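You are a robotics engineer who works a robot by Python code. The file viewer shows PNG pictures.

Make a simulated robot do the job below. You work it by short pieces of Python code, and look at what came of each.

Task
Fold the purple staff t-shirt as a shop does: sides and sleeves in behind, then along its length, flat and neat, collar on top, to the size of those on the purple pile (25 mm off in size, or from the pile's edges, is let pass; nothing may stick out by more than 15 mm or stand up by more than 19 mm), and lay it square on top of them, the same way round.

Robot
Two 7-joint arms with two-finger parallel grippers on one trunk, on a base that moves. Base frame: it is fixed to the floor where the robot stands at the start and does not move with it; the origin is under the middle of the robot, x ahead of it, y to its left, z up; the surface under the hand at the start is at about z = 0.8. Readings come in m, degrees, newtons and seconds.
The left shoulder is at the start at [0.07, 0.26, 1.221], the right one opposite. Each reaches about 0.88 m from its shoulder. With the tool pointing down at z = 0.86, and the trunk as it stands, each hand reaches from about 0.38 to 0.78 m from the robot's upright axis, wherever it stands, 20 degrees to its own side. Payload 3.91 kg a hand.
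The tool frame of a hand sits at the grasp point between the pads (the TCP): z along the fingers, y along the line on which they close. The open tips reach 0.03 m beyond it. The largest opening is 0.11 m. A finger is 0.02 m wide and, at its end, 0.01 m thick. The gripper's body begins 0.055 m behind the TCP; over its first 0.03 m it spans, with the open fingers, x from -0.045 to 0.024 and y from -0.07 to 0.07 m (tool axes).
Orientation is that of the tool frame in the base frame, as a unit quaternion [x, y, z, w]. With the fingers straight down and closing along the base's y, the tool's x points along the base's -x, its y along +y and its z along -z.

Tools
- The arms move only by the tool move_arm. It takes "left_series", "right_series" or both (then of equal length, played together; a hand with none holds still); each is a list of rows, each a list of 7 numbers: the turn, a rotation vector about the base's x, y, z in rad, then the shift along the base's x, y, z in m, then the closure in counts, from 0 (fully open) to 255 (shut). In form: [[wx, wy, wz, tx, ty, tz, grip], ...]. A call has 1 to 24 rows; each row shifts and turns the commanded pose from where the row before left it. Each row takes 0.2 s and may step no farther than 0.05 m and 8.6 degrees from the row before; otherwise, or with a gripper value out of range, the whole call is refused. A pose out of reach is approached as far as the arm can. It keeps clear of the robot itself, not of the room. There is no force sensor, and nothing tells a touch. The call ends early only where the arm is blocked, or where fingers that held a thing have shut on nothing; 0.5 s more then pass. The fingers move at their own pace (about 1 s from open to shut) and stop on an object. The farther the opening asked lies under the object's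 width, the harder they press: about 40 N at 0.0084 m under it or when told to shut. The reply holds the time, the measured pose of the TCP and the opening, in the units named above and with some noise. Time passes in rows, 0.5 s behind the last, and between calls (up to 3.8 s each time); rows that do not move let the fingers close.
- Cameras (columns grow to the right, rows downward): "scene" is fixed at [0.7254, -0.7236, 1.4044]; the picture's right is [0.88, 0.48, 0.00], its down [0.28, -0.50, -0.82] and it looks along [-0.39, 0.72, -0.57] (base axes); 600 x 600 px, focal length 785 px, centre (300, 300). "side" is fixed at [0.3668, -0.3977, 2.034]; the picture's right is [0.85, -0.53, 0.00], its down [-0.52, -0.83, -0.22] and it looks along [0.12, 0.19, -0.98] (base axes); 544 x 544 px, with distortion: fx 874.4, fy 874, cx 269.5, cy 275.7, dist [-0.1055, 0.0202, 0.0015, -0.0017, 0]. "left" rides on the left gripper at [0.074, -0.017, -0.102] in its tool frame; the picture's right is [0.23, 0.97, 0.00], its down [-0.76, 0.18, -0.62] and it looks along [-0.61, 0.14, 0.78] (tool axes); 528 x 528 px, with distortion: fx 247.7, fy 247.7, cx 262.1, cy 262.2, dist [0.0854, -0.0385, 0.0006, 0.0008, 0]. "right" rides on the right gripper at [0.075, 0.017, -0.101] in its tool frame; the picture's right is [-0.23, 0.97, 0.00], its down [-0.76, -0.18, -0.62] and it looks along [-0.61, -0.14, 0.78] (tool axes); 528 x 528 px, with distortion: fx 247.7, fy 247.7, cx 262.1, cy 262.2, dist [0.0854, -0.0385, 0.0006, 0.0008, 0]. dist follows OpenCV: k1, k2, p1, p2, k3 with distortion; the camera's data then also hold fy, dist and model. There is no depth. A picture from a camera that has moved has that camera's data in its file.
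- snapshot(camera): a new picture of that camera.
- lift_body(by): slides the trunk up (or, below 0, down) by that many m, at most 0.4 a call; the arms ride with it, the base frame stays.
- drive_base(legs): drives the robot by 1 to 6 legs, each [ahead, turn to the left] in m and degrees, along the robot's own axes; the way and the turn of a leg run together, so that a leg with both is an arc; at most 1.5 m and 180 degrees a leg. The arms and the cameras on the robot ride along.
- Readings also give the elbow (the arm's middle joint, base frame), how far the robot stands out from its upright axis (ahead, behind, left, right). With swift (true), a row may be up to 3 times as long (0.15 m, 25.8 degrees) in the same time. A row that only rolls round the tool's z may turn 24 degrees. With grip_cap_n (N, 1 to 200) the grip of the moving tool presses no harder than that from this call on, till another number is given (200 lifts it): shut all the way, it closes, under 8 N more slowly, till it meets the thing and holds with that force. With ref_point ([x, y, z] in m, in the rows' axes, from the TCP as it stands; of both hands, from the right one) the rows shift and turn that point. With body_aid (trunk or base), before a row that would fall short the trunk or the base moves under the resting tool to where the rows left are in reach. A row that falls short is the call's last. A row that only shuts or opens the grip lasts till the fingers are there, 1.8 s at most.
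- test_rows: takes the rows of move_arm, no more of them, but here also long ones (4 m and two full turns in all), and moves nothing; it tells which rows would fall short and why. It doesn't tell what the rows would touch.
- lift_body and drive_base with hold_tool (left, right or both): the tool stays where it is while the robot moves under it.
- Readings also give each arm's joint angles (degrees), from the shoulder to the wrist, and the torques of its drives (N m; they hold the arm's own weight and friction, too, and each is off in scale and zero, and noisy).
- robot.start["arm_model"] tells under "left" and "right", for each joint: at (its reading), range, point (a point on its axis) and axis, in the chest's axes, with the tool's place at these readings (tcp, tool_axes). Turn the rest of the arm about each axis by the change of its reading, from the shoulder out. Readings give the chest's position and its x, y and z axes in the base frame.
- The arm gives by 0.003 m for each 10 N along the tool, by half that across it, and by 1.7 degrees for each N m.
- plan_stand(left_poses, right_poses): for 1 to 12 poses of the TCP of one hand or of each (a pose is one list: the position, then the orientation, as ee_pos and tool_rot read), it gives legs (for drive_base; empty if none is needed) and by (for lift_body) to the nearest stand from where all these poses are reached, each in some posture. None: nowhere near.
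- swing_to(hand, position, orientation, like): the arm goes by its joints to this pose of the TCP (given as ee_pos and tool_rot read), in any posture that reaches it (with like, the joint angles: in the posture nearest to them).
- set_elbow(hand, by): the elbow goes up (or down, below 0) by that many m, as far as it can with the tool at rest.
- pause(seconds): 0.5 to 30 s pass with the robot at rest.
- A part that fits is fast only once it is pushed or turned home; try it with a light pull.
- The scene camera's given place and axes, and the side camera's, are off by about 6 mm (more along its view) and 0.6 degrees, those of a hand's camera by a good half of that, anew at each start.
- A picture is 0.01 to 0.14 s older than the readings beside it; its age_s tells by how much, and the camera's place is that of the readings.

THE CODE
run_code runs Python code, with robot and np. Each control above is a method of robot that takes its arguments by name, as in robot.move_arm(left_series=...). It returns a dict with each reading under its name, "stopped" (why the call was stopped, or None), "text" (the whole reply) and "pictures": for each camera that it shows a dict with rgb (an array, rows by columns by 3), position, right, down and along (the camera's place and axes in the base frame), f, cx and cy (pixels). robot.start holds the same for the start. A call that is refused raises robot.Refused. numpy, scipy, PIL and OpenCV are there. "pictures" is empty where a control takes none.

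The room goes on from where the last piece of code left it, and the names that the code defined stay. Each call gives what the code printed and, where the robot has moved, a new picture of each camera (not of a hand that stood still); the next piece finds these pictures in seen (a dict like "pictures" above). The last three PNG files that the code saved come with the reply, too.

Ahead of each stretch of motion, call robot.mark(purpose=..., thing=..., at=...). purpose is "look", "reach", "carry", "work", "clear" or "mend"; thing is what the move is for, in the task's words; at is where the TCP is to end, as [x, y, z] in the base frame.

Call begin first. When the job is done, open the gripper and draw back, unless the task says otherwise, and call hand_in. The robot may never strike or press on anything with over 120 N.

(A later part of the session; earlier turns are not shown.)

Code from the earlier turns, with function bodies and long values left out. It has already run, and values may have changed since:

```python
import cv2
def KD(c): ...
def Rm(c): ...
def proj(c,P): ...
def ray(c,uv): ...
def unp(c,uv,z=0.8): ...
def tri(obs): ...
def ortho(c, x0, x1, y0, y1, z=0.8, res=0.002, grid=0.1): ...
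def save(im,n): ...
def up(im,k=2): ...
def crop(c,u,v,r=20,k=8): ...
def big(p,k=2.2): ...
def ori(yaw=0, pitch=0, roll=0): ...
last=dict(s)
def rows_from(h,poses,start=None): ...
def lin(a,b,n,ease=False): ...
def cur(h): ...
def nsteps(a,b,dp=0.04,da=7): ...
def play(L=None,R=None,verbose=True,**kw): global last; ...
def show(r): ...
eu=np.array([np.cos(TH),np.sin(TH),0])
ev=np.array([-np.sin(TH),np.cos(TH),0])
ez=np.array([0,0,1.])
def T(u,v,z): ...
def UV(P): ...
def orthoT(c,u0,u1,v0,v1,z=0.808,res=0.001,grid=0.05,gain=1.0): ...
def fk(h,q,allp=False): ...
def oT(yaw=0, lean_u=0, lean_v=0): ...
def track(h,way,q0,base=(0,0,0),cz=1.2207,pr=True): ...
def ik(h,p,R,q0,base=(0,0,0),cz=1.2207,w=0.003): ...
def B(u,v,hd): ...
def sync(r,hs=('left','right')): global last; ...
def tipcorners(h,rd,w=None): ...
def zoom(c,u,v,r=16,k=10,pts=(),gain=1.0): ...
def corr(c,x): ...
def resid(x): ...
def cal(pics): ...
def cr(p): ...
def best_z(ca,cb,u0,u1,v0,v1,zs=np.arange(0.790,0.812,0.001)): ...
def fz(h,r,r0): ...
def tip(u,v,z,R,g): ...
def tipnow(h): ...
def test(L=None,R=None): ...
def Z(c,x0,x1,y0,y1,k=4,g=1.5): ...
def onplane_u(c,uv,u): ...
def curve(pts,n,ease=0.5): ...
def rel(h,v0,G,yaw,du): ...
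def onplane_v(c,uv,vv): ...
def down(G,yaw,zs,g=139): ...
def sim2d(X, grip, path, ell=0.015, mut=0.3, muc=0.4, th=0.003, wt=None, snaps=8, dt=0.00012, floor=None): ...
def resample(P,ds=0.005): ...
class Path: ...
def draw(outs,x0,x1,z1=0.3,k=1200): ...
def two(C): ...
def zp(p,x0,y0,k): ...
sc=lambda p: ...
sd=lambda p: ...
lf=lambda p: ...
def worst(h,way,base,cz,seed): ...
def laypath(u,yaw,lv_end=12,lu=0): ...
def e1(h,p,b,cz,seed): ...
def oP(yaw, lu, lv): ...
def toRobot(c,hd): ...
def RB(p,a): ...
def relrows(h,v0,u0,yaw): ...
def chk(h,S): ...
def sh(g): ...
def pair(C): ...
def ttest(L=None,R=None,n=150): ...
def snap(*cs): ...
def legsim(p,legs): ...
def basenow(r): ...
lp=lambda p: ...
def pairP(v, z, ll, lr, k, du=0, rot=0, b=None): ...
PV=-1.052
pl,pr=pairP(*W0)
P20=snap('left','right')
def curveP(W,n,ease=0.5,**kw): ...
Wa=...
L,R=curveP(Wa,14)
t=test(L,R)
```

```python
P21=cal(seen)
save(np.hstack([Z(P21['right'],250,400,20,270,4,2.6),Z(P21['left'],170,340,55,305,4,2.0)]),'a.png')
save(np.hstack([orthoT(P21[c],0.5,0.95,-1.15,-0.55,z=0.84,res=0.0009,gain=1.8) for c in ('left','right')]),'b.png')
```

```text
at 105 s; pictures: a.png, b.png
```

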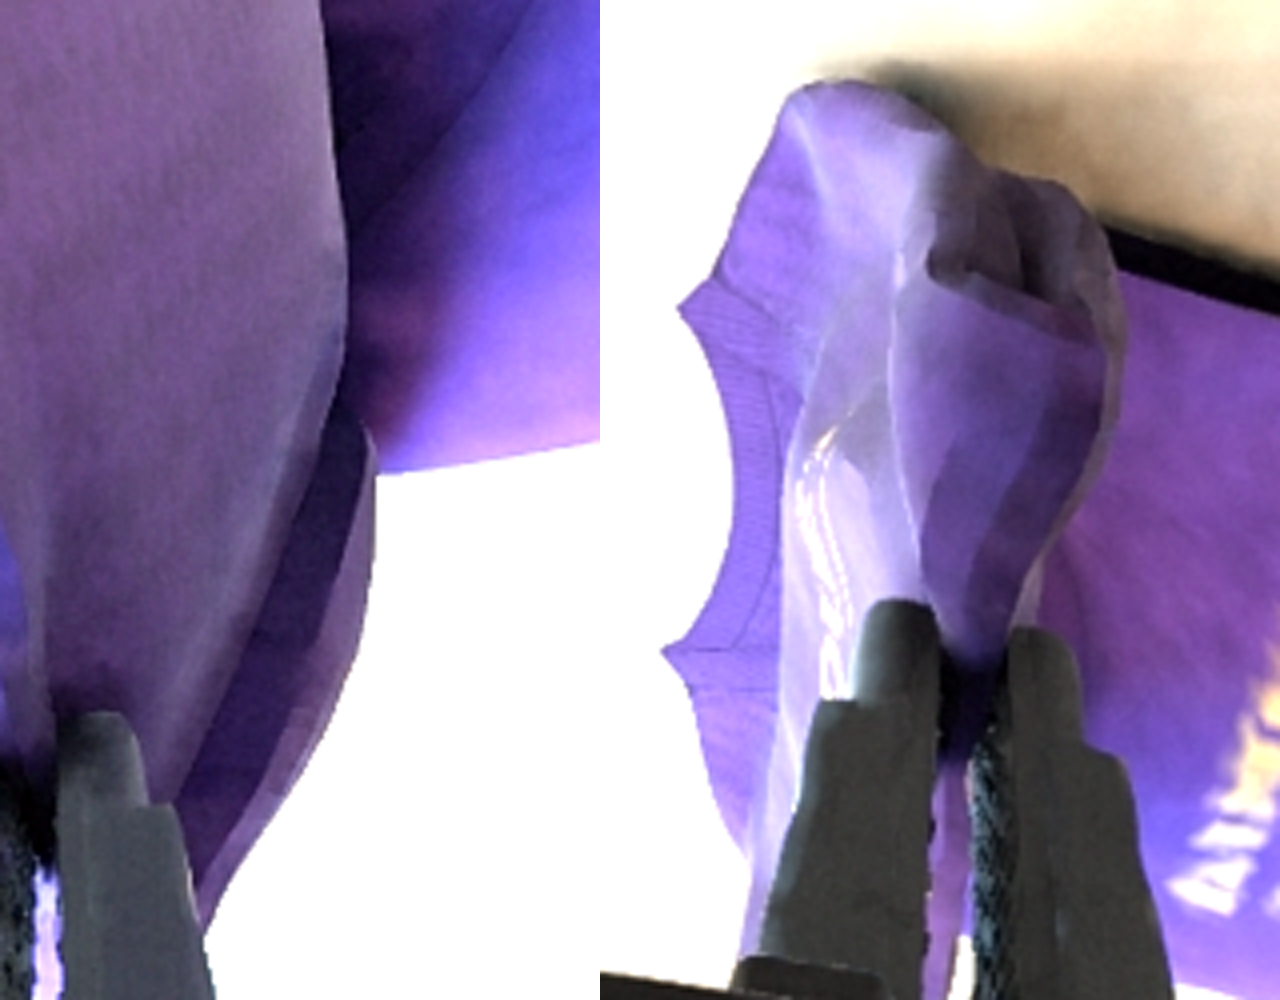

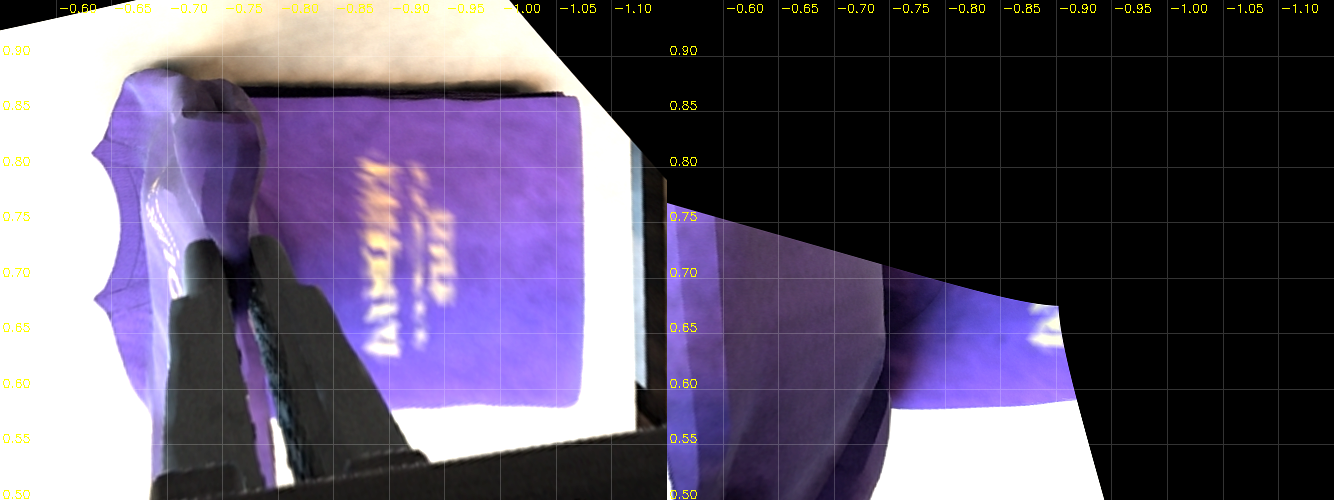

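```python
Wb=[Wa[-1],(-0.842,1.027,5,32,0.7,0.003)]
L,R=curveP(Wb,6)
t=test(L,R);print(t)
if t.startswith('every'):
    r=play(L=L,R=R)
    if not r['stopped']:
        before=(tipnow('left'),tipnow('right'))
        r=robot.drive_base(legs=[[0,-33]],hold_tool='both');sync(r);print(r['text']);print(basenow(r),before,tipnow('left'),tipnow('right'))
```

```text
every row is in reach
t 106.9
left [0.5164, -1.0605, 1.0565] err [ 0.0003 -0.0001 -0.0004] ang 0.2 w 0.0075 q [111.2, -13.9, -134.3, 52.2, -66.4, 42.3, -15.3] tq [24.3, 4.65, 2.52, -6.88, -0.18, -0.35, 0.12]
right [0.3347, -1.0167, 1.0521] err [ 0.0002  0.     -0.0003] ang 0.3 w 0.006 q [103.2, 21.1, -103.7, 110.7, -45.2, 15.3, -0.2] tq [14.73, -1.03, 6.66, -1.55, 0.84, 0.08, 0.02]
time_s: 112.9
left_ee_pos: [0.5135, -1.0683, 1.057]
left_tool_rot: [0.986, -0.162, 0.024, -0.038]
left_width: 0.0075
left_joint angles: [122.9, 40.6, -131.2, 103.1, -72.0, 18.3, 7.2]
left_joint torques: [18.96, -5.47, 6.74, -4.05, -0.34, -0.12, 0.06]
left_elbow: [0.521, -0.859, 1.395]
right_ee_pos: [0.3322, -1.0222, 1.0521]
right_tool_rot: [0.945, -0.176, 0.01, -0.276]
right_width: 0.006
right_joint angles: [104.8, -21.9, -105.9, 71.2, -44.1, 39.1, -19.8]
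right_joint torques: [13.46, 4.95, 6.19, -3.49, 0.8, 0.14, 0.01]
right_elbow: [0.052, -1.206, 1.327]
trunk travel left (down, up): [-0.758, 0.182]
robot x, y, heading: [-0.069, -0.8185, -60.0]
stands out: [0.58, 0.28, 0.57, 0.33]
chest position: [-0.0696, -0.8135, 1.2482]
chest axes: [[0.5005, -0.8657, -0.0003], [0.8657, 0.5005, -0.0003], [0.0004, -0.0001, 1.0]]
[  0.19073872  -0.79387981 -41.56586699] (array([ 0.82545845, -0.84068197,  1.027     ]), array([ 0.63667686, -0.84331803,  1.027     ])) [ 0.82551697 -0.84912305  1.02712114] [ 0.63627075 -0.84923894  1.02667529]
at 113 s; pictures: scene, right, left, side
```

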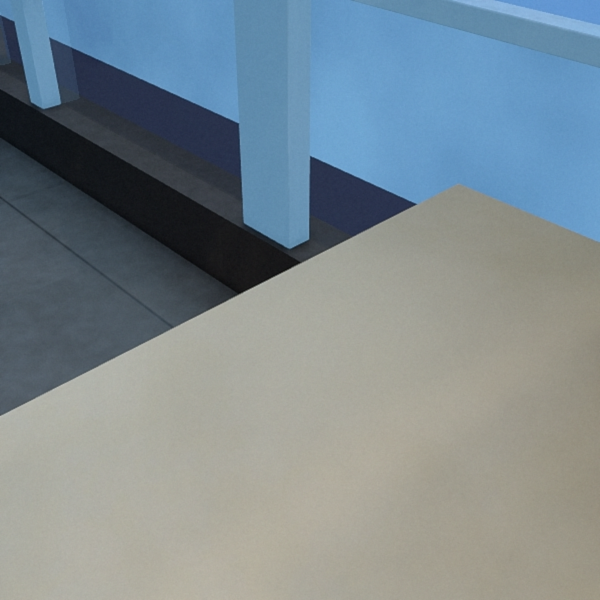

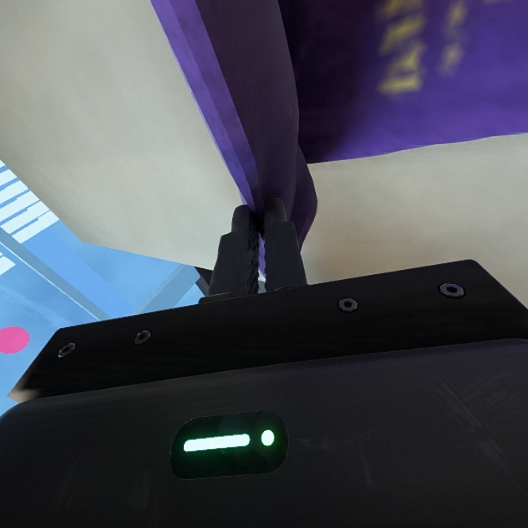

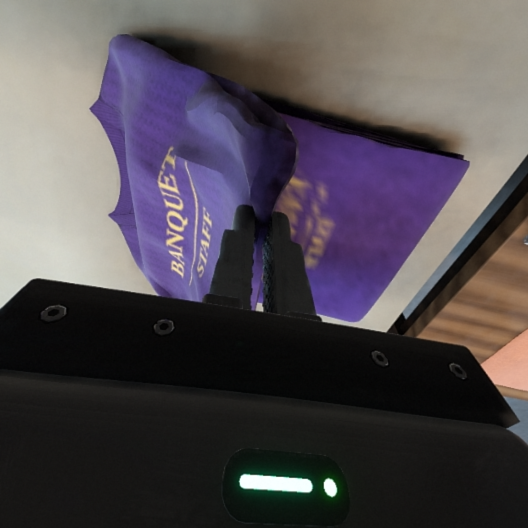

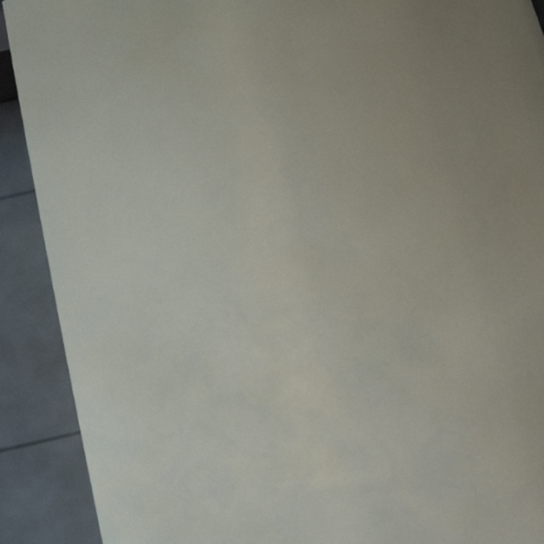

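```python
P22=cal(seen)
save(np.hstack([orthoT(P22[c],0.5,0.95,-1.15,-0.55,z=0.84,res=0.0009,gain=1.8) for c in ('left','right')]),'a.png')
save(Z(P22['left'],70,480,20,340,3,1.9),'b.png')
for z in (0.83,0.84): print(z,UV(unp(P22['left'],[(469.5,161),(420,241),(359,321),(380,141),(320,315)],z))[:,:2].round(4).tolist(),UV(unp(P22['right'],[(320,162),(420,146),(520,133)],z))[:,:2].round(4).tolist())
```

```text
0.83 [[0.8644, -1.0708], [0.7567, -1.0803], [0.579, -1.0751], [0.8615, -0.9646], [0.5712, -1.0038]] [[0.5769, -0.8018], [0.5852, -0.9065], [0.5891, -0.9765]]
0.84 [[0.8652, -1.064], [0.7608, -1.0732], [0.5884, -1.0681], [0.8624, -0.961], [0.5809, -0.999]] [[0.5814, -0.8063], [0.5895, -0.9075], [0.5933, -0.9751]]
at 113 s; pictures: a.png, b.png
```

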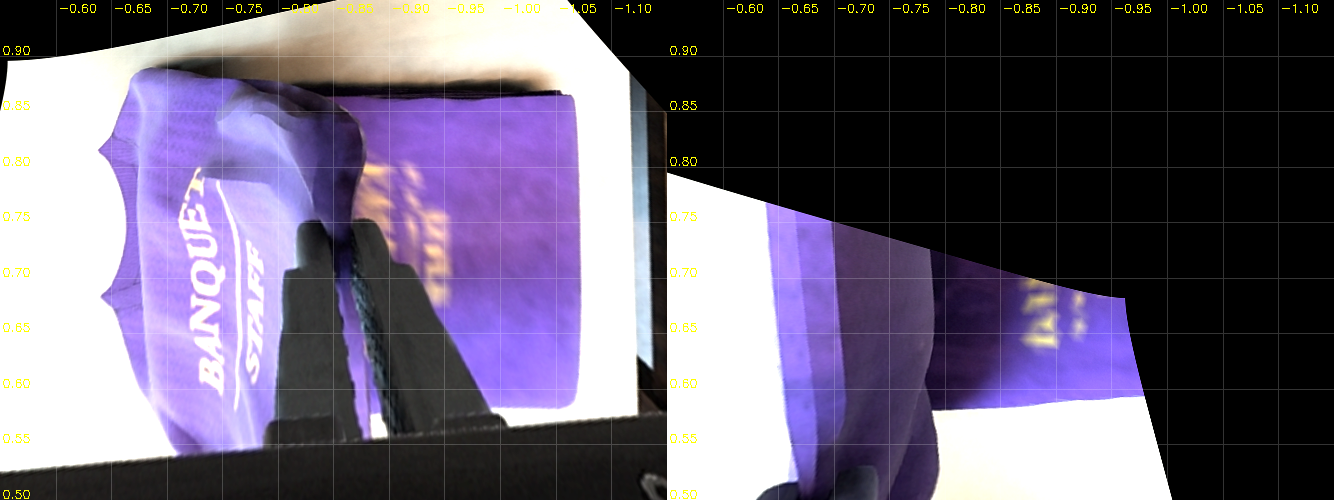

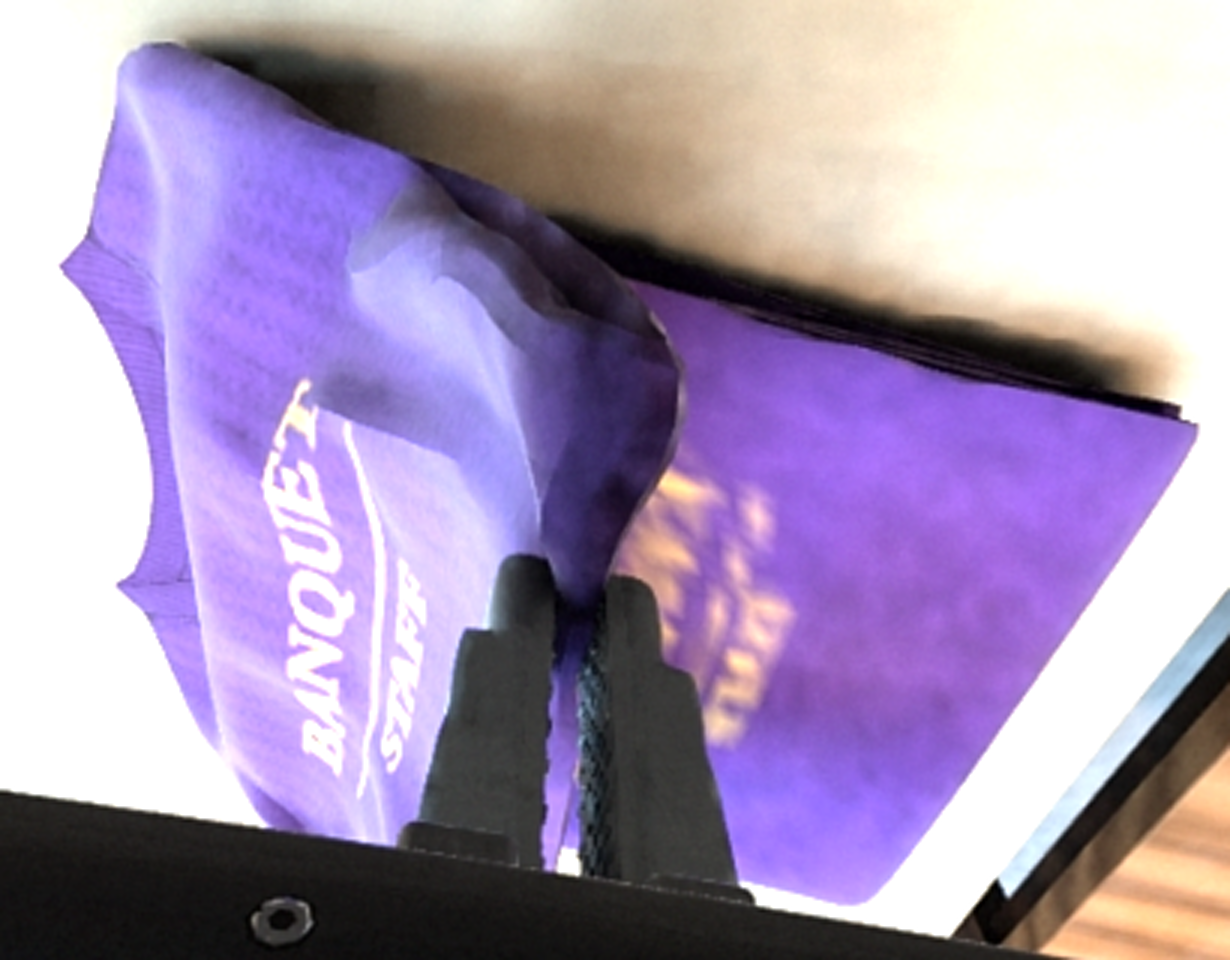

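```python
PU=0.727; PA=np.radians(0.4)
Wc=[(-0.849,1.027,5,32,0.7,0.005),(-0.96,0.94,9,22,0.3,0.001),(-1.015,0.893,11,17,0.1,0),(-1.04,0.878,12,15,0,0)]
L,R=curveP(Wc,14)
t=test(L+[pairP(PV,0.866,12,15,0)[0]],R+[pairP(PV,0.866,12,15,0)[1]]);print(t)
if t.startswith('every'):
    robot.mark(purpose='carry',thing='purple staff t-shirt onto the purple pile',at=pairP(PV,0.866,12,15,0)[0][0].tolist())
    r=play(L=L,R=R)
```

```text
every row is in reach
t 116.2
left [0.4478, -1.2505, 0.9077] err [-0.0002  0.0005  0.0004] ang 0.3 w 0.0077 q [94.4, 2.3, -138.0, 47.8, -67.8, 34.0, -1.2] tq [25.82, 0.31, 3.01, -5.22, -0.26, -0.24, 0.07]
right [0.2702, -1.1954, 0.9069] err [-0.0004 -0.0005 -0.0001] ang 0.3 w 0.006 q [96.4, -14.7, -124.9, 68.4, -45.4, 29.1, -40.5] tq [16.1, 0.68, 4.14, -3.59, 0.17, -0.15, 0.16]
at 116 s; pictures: scene, right, left, side
```

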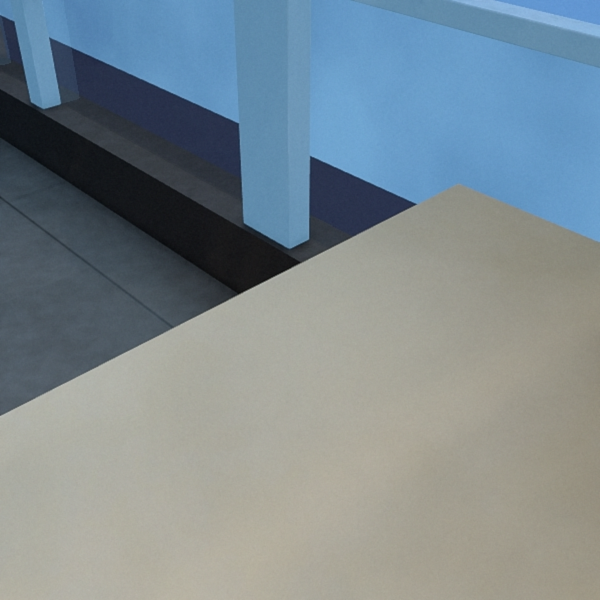

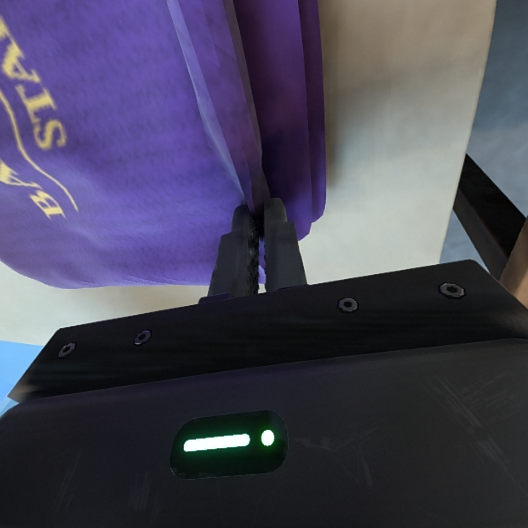

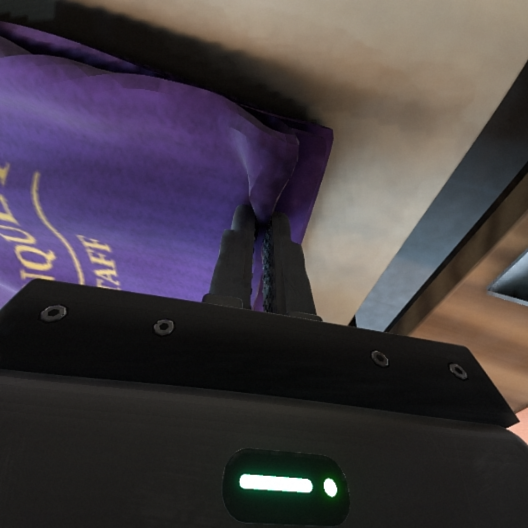

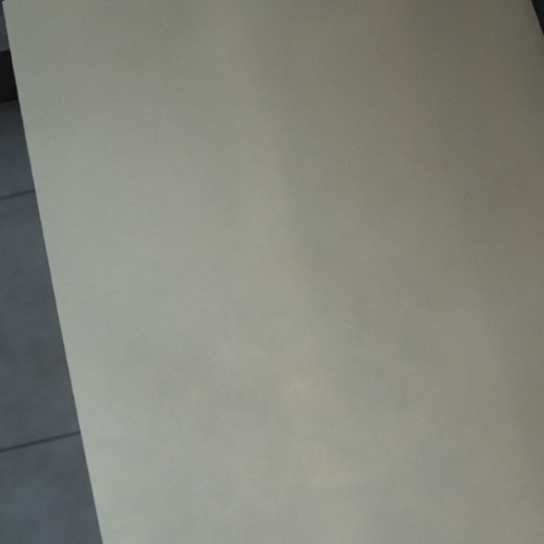

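```python
P23=cal(seen)
save(np.hstack([orthoT(P23[c],0.52,0.92,-1.13,-0.65,z=0.86,res=0.0007,gain=1.8) for c in ('left','right')]),'a.png')
save(Z(P23['left'],0,380,0,330,3.2,2.0),'b.png')
save(Z(P23['right'],0,380,0,330,3.2,1.7),'c.png')
```

```text
at 116 s; pictures: a.png, b.png, c.png
```

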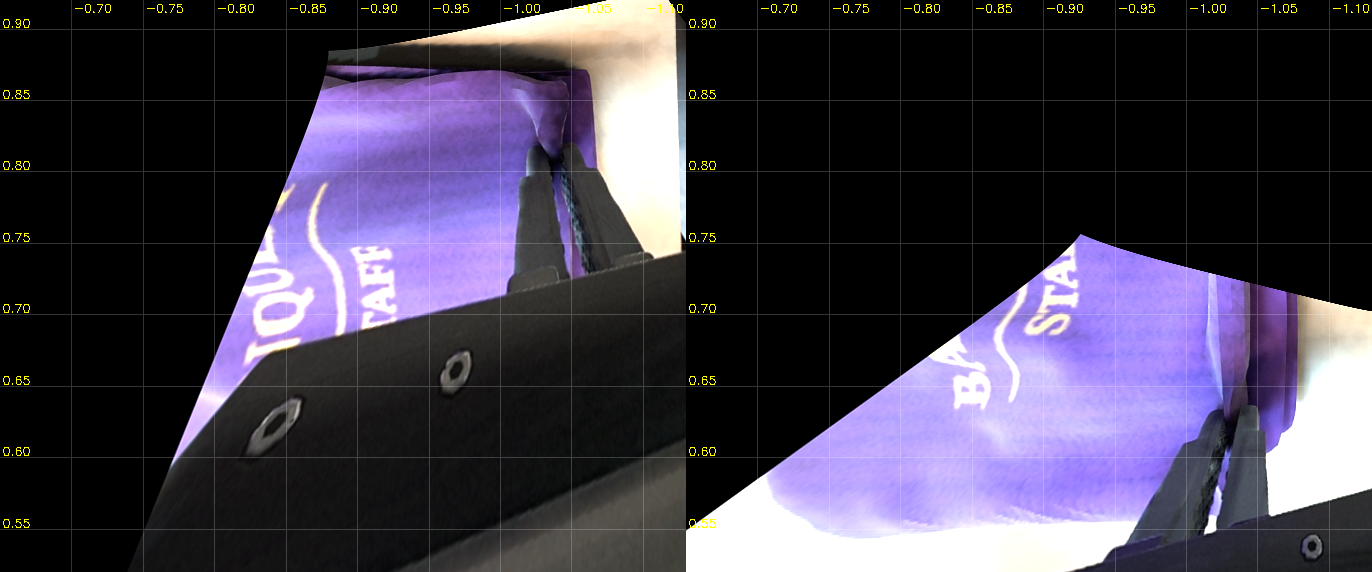

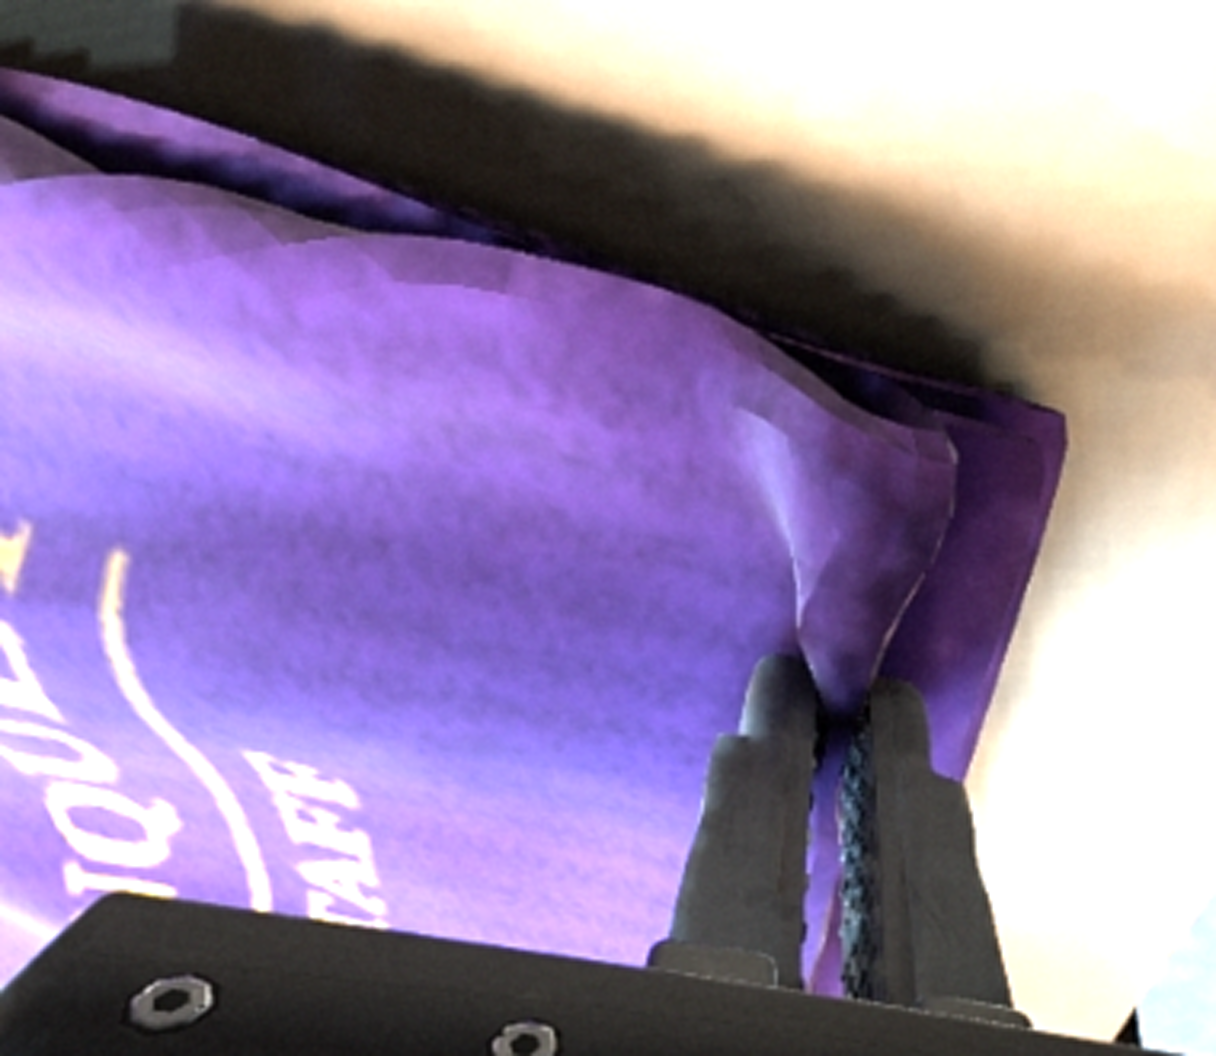

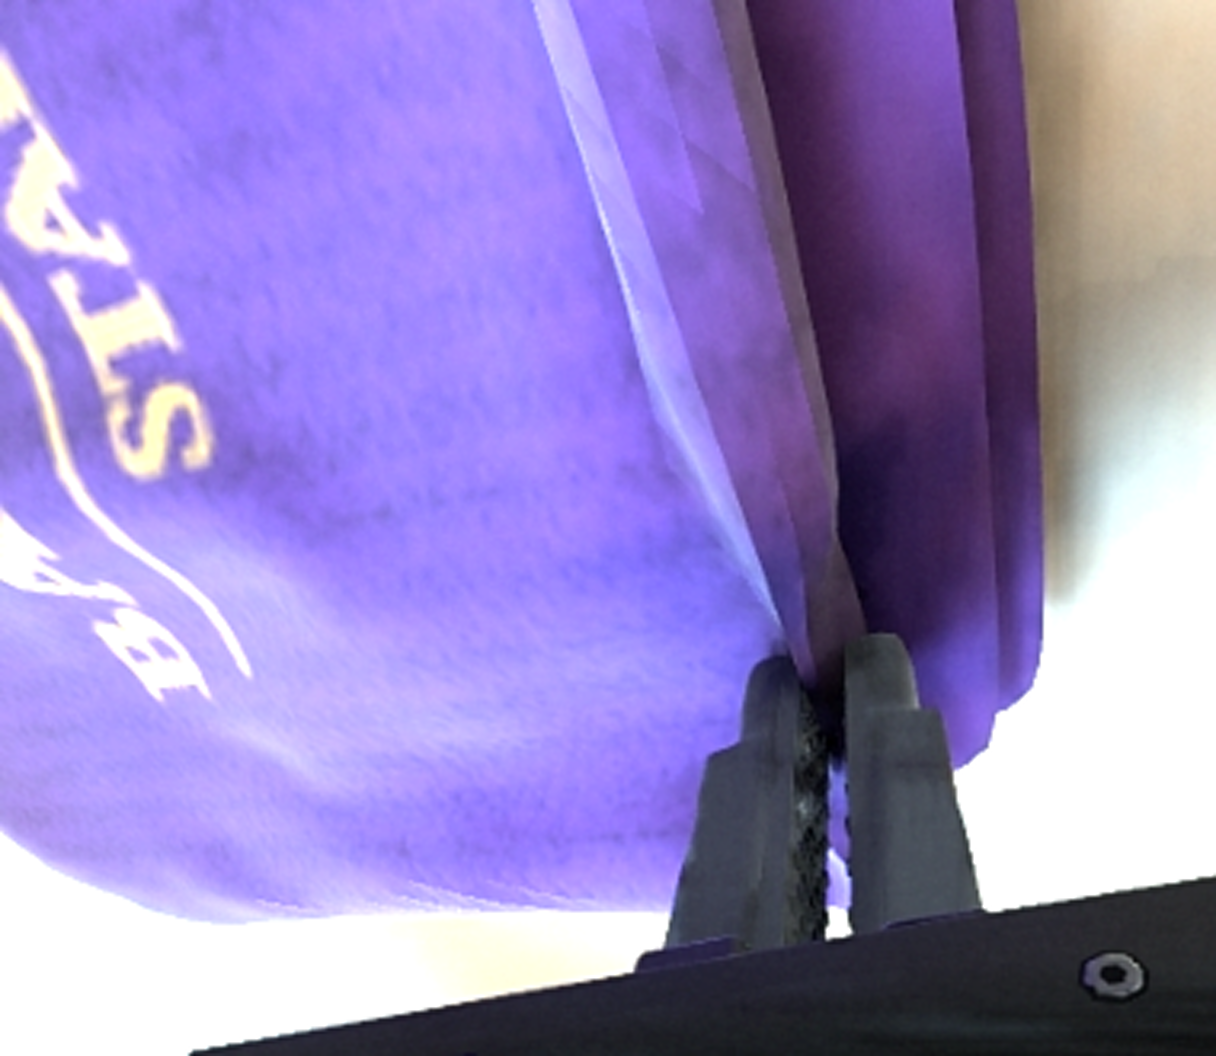

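```python
pl,pr=pairP(-1.053,0.864,13,16,0,du=0.002)
L=lin(cur('left'),pl,3,True);R=lin(cur('right'),pr,3,True)
t=test(L,R);print(t)
if t.startswith('every'):
    r0=last;r=play(L=L,R=R);print(fz('left',r,r0),fz('right',r,r0))
```

```text
every row is in reach
t 117.8
left [0.4453, -1.2605, 0.8983] err [-0.0004  0.0039  0.0051] ang 0.4 w 0.007 q [89.0, -4.7, -145.6, 32.1, -69.9, 43.4, -7.4] tq [22.7, -2.27, 1.85, -5.7, 1.49, 0.25, 0.11]
right [0.269, -1.2039, 0.8988] err [0.0006 0.0045 0.006 ] ang 0.7 w 0.0066 q [94.7, -14.0, -126.1, 66.0, -43.9, 30.3, -42.9] tq [13.53, 4.03, 0.94, -4.13, -0.94, -1.04, 0.16]
(array([-4.2,  2.6,  7.6]), 5.9) (array([-3.1,  3.2,  7.3]), 9.2)
at 118 s; pictures: scene, right, left, side
```

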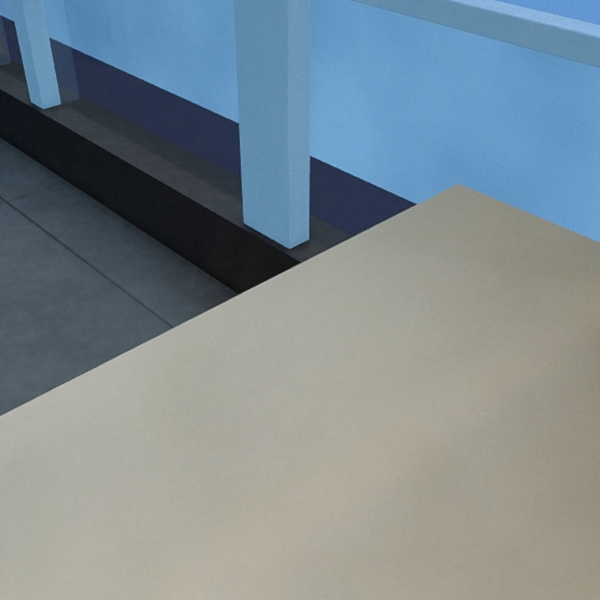

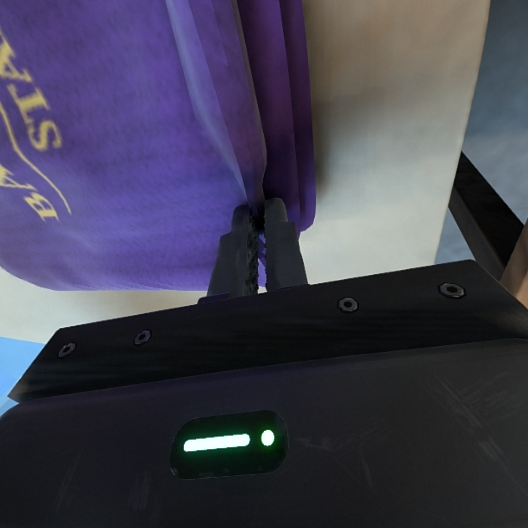

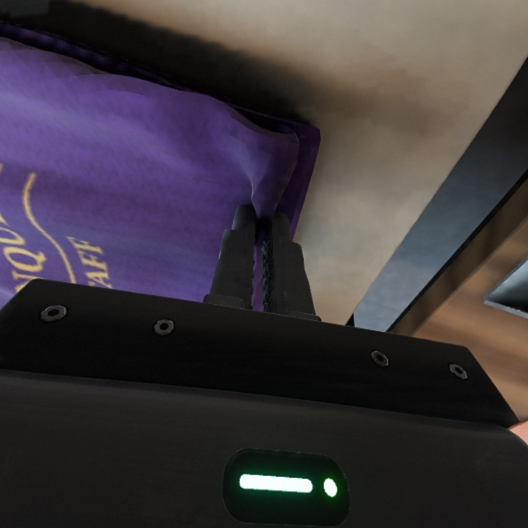

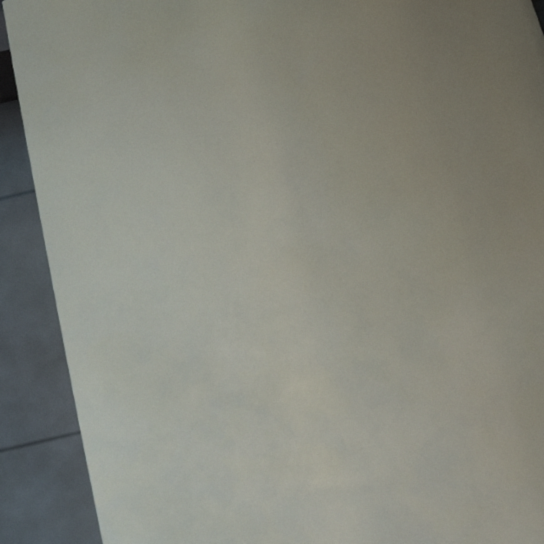

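```python
def setg(p,g): return (p[0],p[1],g)
seq=[(-1.050,0.873,13,16,255),(-1.050,0.875,13,16,200),(-1.051,0.880,12,16,165),(-1.052,0.893,9,14,135),(-1.05,0.915,5,11,116),(-1.04,0.945,2,8,116),(-1.02,0.98,0,6,116),(-1.0,1.01,0,6,116),(-0.985,1.03,0,6,116)]
L=[setg(pairP(v,z,a,b,0,du=0.002)[0],g) for v,z,a,b,g in seq];R=[setg(pairP(v,z,a,b,0,du=0.002)[1],g) for v,z,a,b,g in seq]
L.insert(2,L[1]);R.insert(2,R[1]);L[1]=setg(L[1],255);R[1]=setg(R[1],255);del L[0],R[0]
print(chk('left',L),chk('right',R));t=test(L,R);print(t)
if t.startswith('every'):
    robot.mark(purpose='clear',thing='purple staff t-shirt on the purple pile',at=L[-1][0].tolist())
    r=play(L=L[:5],R=R[:5]); P24=snap('left','right')
    r=play(L=L[5:],R=R[5:])
```

```text
(np.float64(4.0), np.float64(0.041)) (np.float64(3.0), np.float64(0.041))
every row is in reach
t 119.5
left [0.4477, -1.2576, 0.9459] err [-0.0002  0.      0.001 ] ang 0.1 w 0.0602 q [97.4, 9.9, -124.9, 55.9, -70.7, 24.4, -1.3] tq [25.19, 0.01, 4.14, -4.7, -0.34, 0.05, 0.01]
right [0.2698, -1.2024, 0.9448] err [-0.0003  0.0007  0.0004] ang 0.2 w 0.0598 q [101.4, -15.4, -123.6, 70.7, -49.0, 29.2, -38.8] tq [15.35, 2.84, 4.63, -4.65, 0.13, 0.08, 0.03]
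t 121.6
left [0.469, -1.1925, 1.0604] err [0.0002 0.0008 0.0004] ang 0.1 w 0.0602 q [113.6, 26.4, -121.1, 82.7, -72.8, 23.3, 6.0] tq [23.36, -1.72, 6.44, -4.35, -0.15, 0.06, 0.07]
right [0.2907, -1.1382, 1.0598] err [-0.0003  0.0006 -0.    ] ang 0.2 w 0.0598 q [115.7, -21.2, -113.7, 74.0, -57.6, 35.2, -30.9] tq [12.93, 6.98, 4.14, -5.87, 0.22, 0.0, 0.03]
at 122 s; pictures: scene, right, left, side
```

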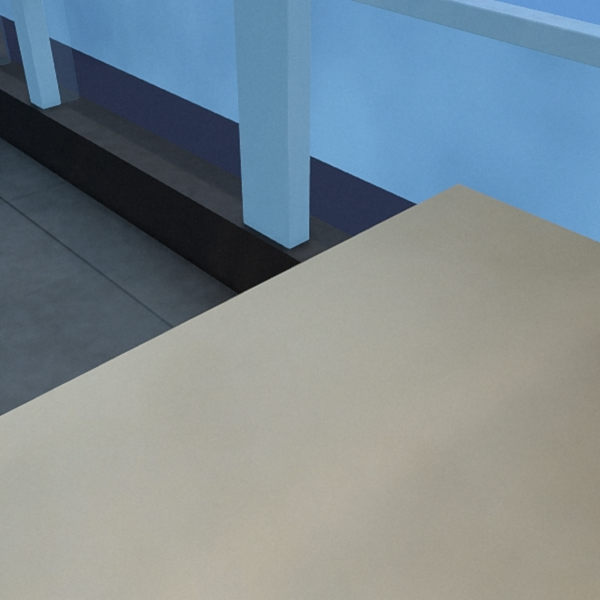

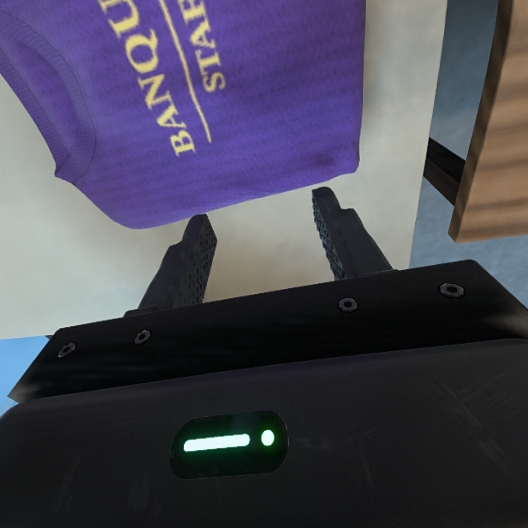

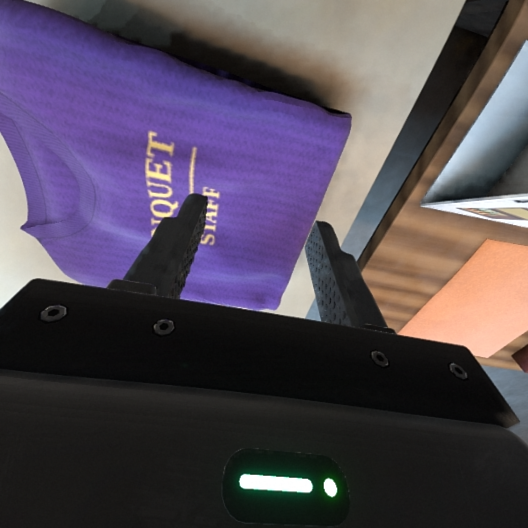

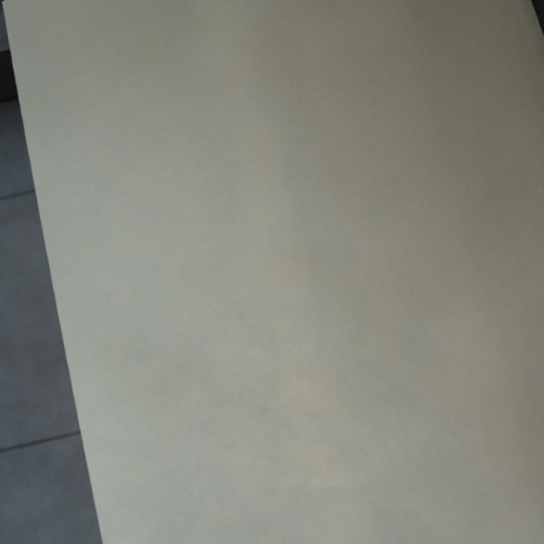

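```python
P25=cal(seen)
pile=np.array([(0.800,-0.706),(0.865,-0.745),(0.866,-1.063),(0.735,-1.068),(0.592,-1.064),(0.585,-0.86),(0.588,-0.75),(0.65,-0.712)])
def withpile(im,u1,v1,res):
    im=im.copy();cv2.polylines(im,[np.c_[(v1-pile[:,1])/res,(u1-pile[:,0])/res].astype(np.int32)],True,(0,255,0),1);return im
save(np.hstack([withpile(orthoT(P25[c],0.52,0.92,-1.13,-0.65,z=0.872,res=0.0007,gain=1.4),0.92,-0.65,0.0007) for c in ('left','right')]),'a.png')
save(np.hstack([Z(P24['left'],0,380,0,330,1.8,1.8),Z(P24['right'],0,380,0,330,1.8,1.5)]),'b.png')
save(Z(P25['left'],0,380,0,330,3.2,1.6),'c.png')
```

```text
at 122 s; pictures: a.png, b.png, c.png
```

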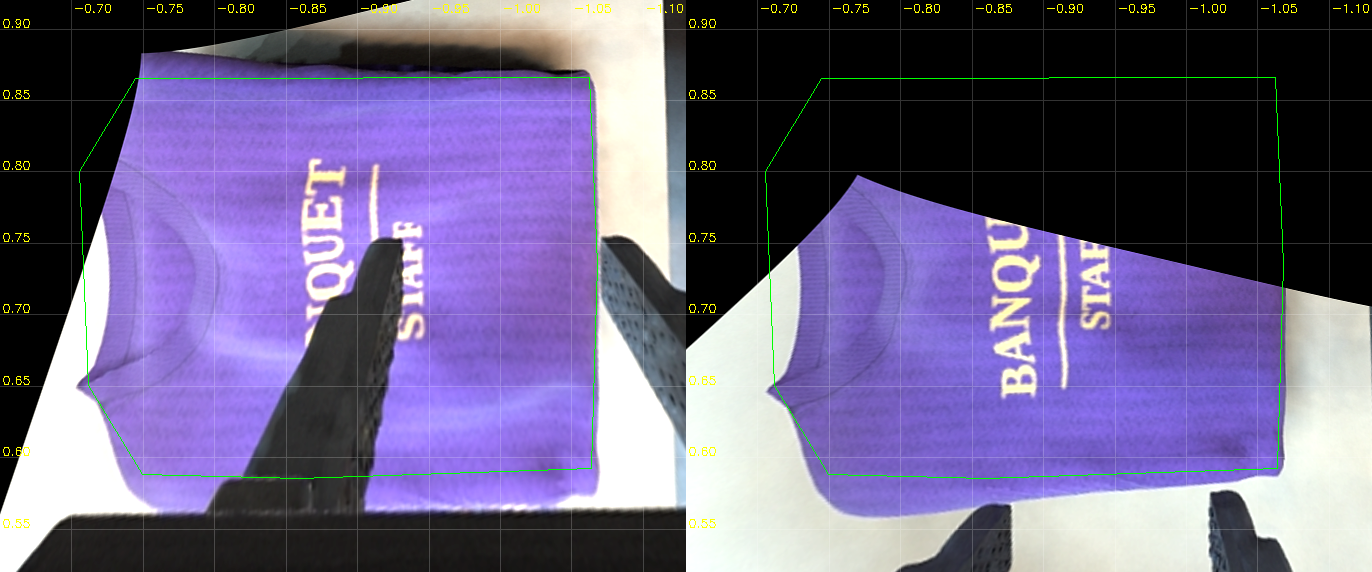

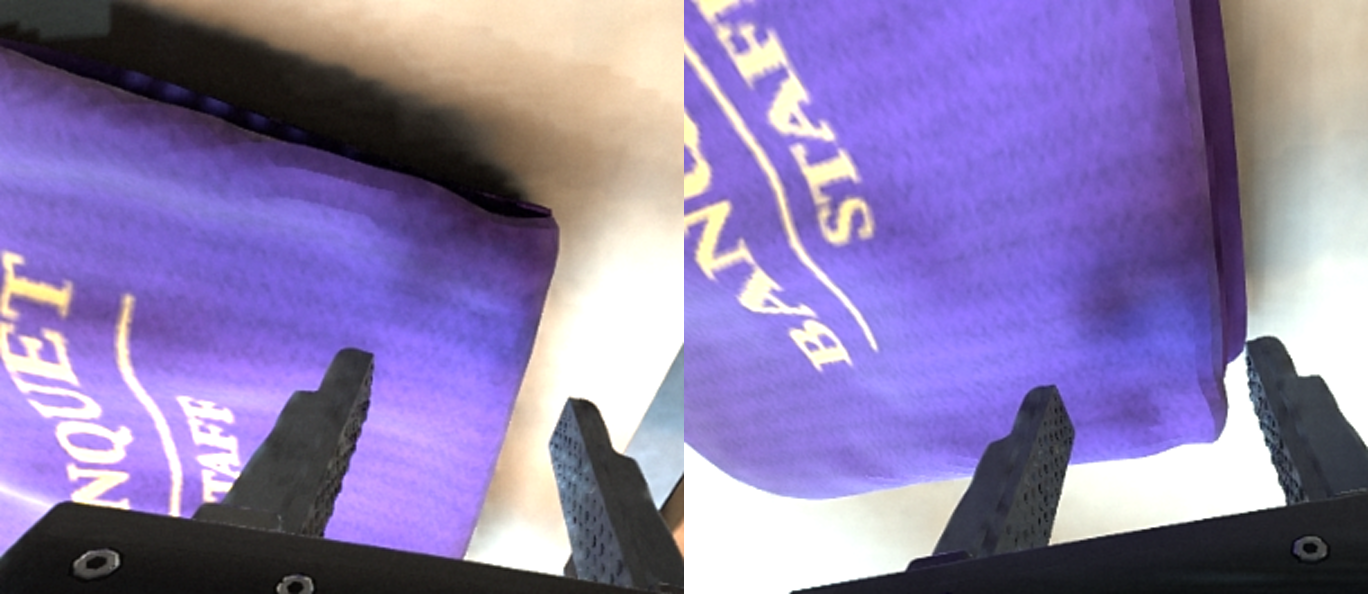

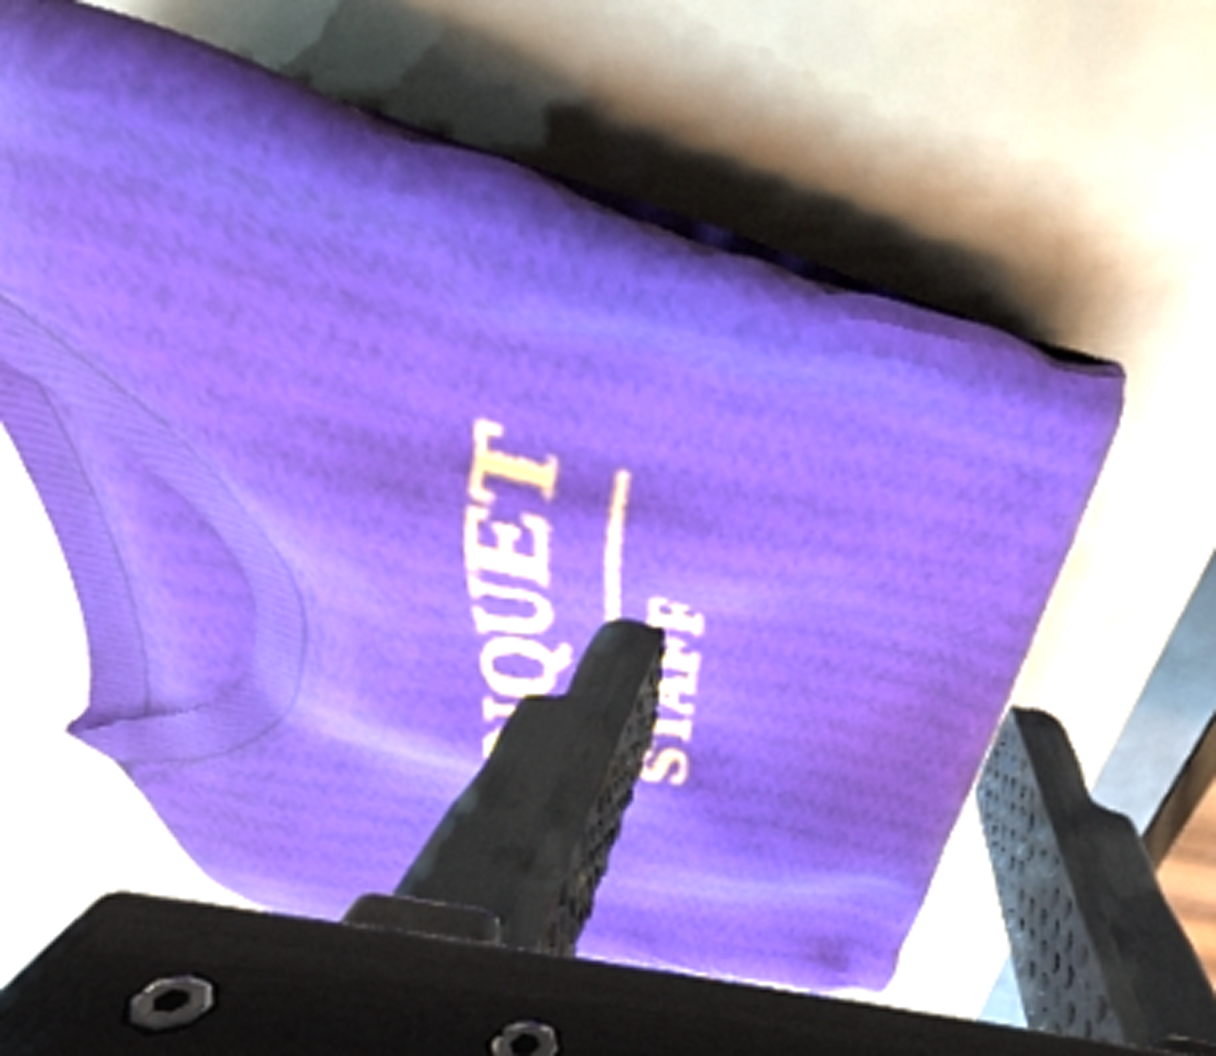

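```python
from scipy import ndimage as ndi
def prep(c):
    a=c['rgb'].astype(np.float32); g=np.log(a.sum(2)+15)
    m=((a[...,2]>1.25*a[...,1])&(a.sum(2)>110))|((a[...,0]>1.25*a[...,2])&(a[...,0]>150)&(a[...,1]>140)&(ndi.binary_closing((a[...,2]>1.25*a[...,1]),iterations=5)))
    m=ndi.binary_erosion(ndi.binary_closing(m,iterations=2),iterations=1)
    mf=m.astype(np.float32);bl=lambda x,s:cv2.GaussianBlur(x,(0,0),s)
    h=bl(g,0.7)-bl(g*mf,4)/(bl(mf,4)+1e-4)
    return np.clip(h,-0.06,0.06)*mf,mf
def sweep(cs,u0=0.54,u1=0.91,v0=-1.1,v1=-0.68,zs=np.arange(0.85,0.915,0.001),res=0.001,win=6):
    us=np.arange(u1,u0,-res);vs=np.arange(v1,v0,-res);U,V=np.meshgrid(us,vs,indexing='ij');XY=U[...,None]*eu+V[...,None]*ev
    pr=[prep(c) for c in cs];vol=[];cnt=[];bl=lambda x:cv2.GaussianBlur(x,(0,0),win)
    for z in zs:
        W=[]
        for c,(h,m) in zip(cs,pr):
            uv=proj(c,XY+z*ez).astype(np.float32)
            a=cv2.remap(h,uv[...,0],uv[...,1],cv2.INTER_LINEAR);mm=cv2.remap(m,uv[...,0],uv[...,1],cv2.INTER_LINEAR)
            a=cv2.GaussianBlur(a,(0,0),0.7);a=a/np.sqrt(bl(a*a)/(bl(mm)+1e-3)+1e-6);W.append((a,mm))
        S=0;N=0
        for i in range(len(cs)):
            for j in range(i):
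                if np.linalg.norm(cs[i]['position']-cs[j]['position'])<0.04: continue
                S=S+W[i][0]*W[j][0];N=N+W[i][1]*W[j][1]
        n=bl(N);vol.append(bl(S)/(n+0.3));cnt.append(n)
    vol=np.array(vol);k=vol.argmax(0);return zs[k],vol.max(0),us,vs,vol
def showH(H,Q,us,vs,thr=0.25,lo=0.86,hi=0.905,k=2.4):
    im=cv2.applyColorMap(np.clip((H-lo)/(hi-lo)*255,0,255).astype(np.uint8),cv2.COLORMAP_JET)[...,::-1].copy();im[Q<thr]=0
    im=cv2.resize(im,None,fx=k,fy=k,interpolation=cv2.INTER_NEAREST)
    for i in range(15,len(us),25):
        for j in range(15,len(vs),25):
            if Q[i,j]>=thr: cv2.putText(im,'%d'%round(H[i,j]*1000-800),(int(j*k)-8,int(i*k)+4),0,0.45,(0,0,0),1)
    for g in np.arange(0.55,0.92,0.05): cv2.putText(im,'%.2f'%g,(0,int((us[0]-g)*1000*k)),0,0.4,(255,255,255),1)
    for g in np.arange(-0.7,-1.1,-0.05): cv2.putText(im,'%.2f'%g,(int((vs[0]-g)*1000*k),10),0,0.4,(255,255,255),1)
    return im
H,Q,us,vs,_=sweep([P24['left'],P24['right'],P25['left'],P25['right']])
save(showH(H,Q,us,vs),'a.png')
```

```text
at 122 s; pictures: a.png
```

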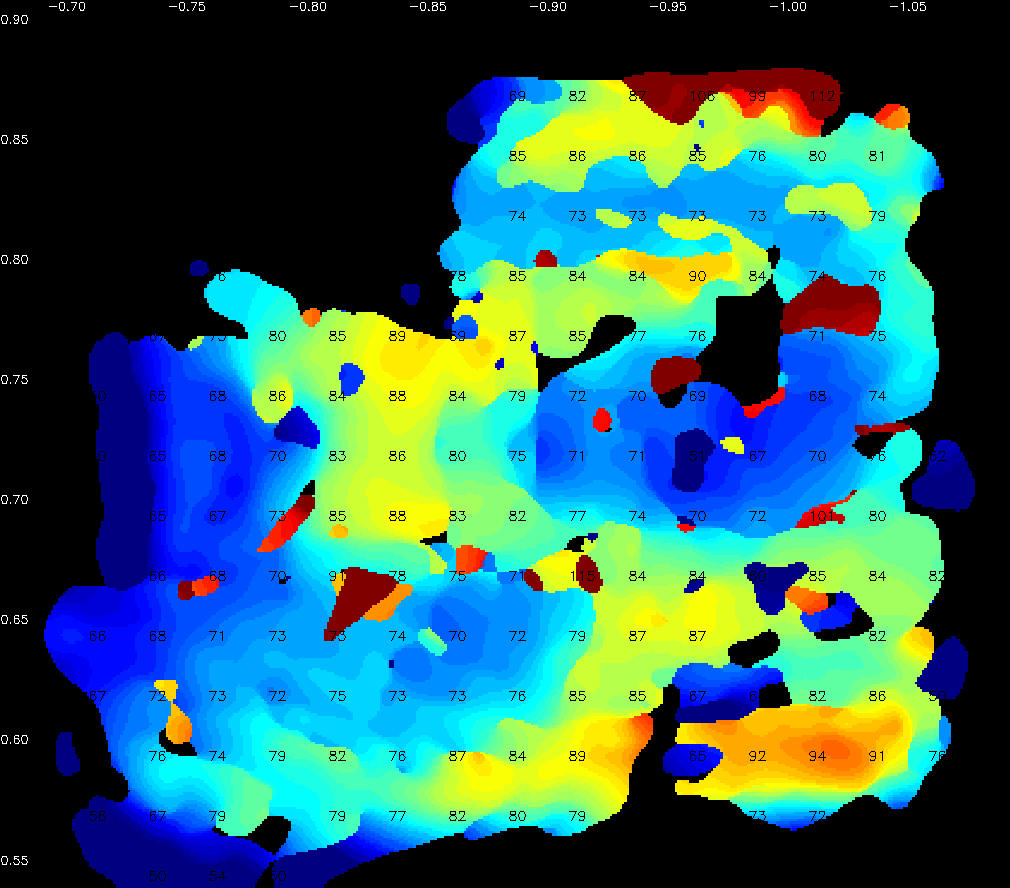

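```python
robot.mark(purpose='mend',thing='purple staff t-shirt, shoulders that overhang the pile',at=T(0.9,-0.79,0.885).tolist())
r=robot.drive_base(legs=[[0,24]]);sync(r);print(r['text']);print(basenow(r),tipnow('left'),tipnow('right'))
```

```text
time_s: 124.8
left_ee_pos: [0.5762, -0.9394, 1.0611]
left_tool_rot: [0.999, 0.053, 0.0, -0.001]
left_width: 0.0602
left_joint angles: [113.6, 26.4, -121.0, 82.8, -72.8, 23.3, 6.0]
left_joint torques: [23.03, -1.24, 6.12, -4.38, -0.11, -0.04, 0.05]
left_elbow: [0.489, -0.718, 1.373]
right_ee_pos: [0.3917, -0.9621, 1.0598]
right_tool_rot: [0.997, 0.054, -0.003, -0.054]
right_width: 0.0598
right_joint angles: [105.2, -20.4, -96.9, 66.8, -79.7, 22.2, -43.2]
right_joint torques: [14.92, 5.02, 5.49, -2.95, 0.04, 0.03, 0.04]
right_elbow: [0.199, -1.13, 1.334]
trunk travel left (down, up): [-0.758, 0.182]
robot x, y, heading: [-0.0699, -0.8114, -35.8]
stands out: [0.66, 0.28, 0.49, 0.33]
chest position: [-0.0699, -0.8138, 1.2478]
chest axes: [[0.811, -0.585, -0.0003], [0.585, 0.811, 0.0003], [0.0001, -0.0004, 1.0]]
[  0.19054875  -0.79425917 -17.40410591] [ 0.84324114 -0.70944132  1.03110006] [ 0.6740076  -0.7863294   1.02997553]
at 125 s; pictures: scene, right, left, side
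```

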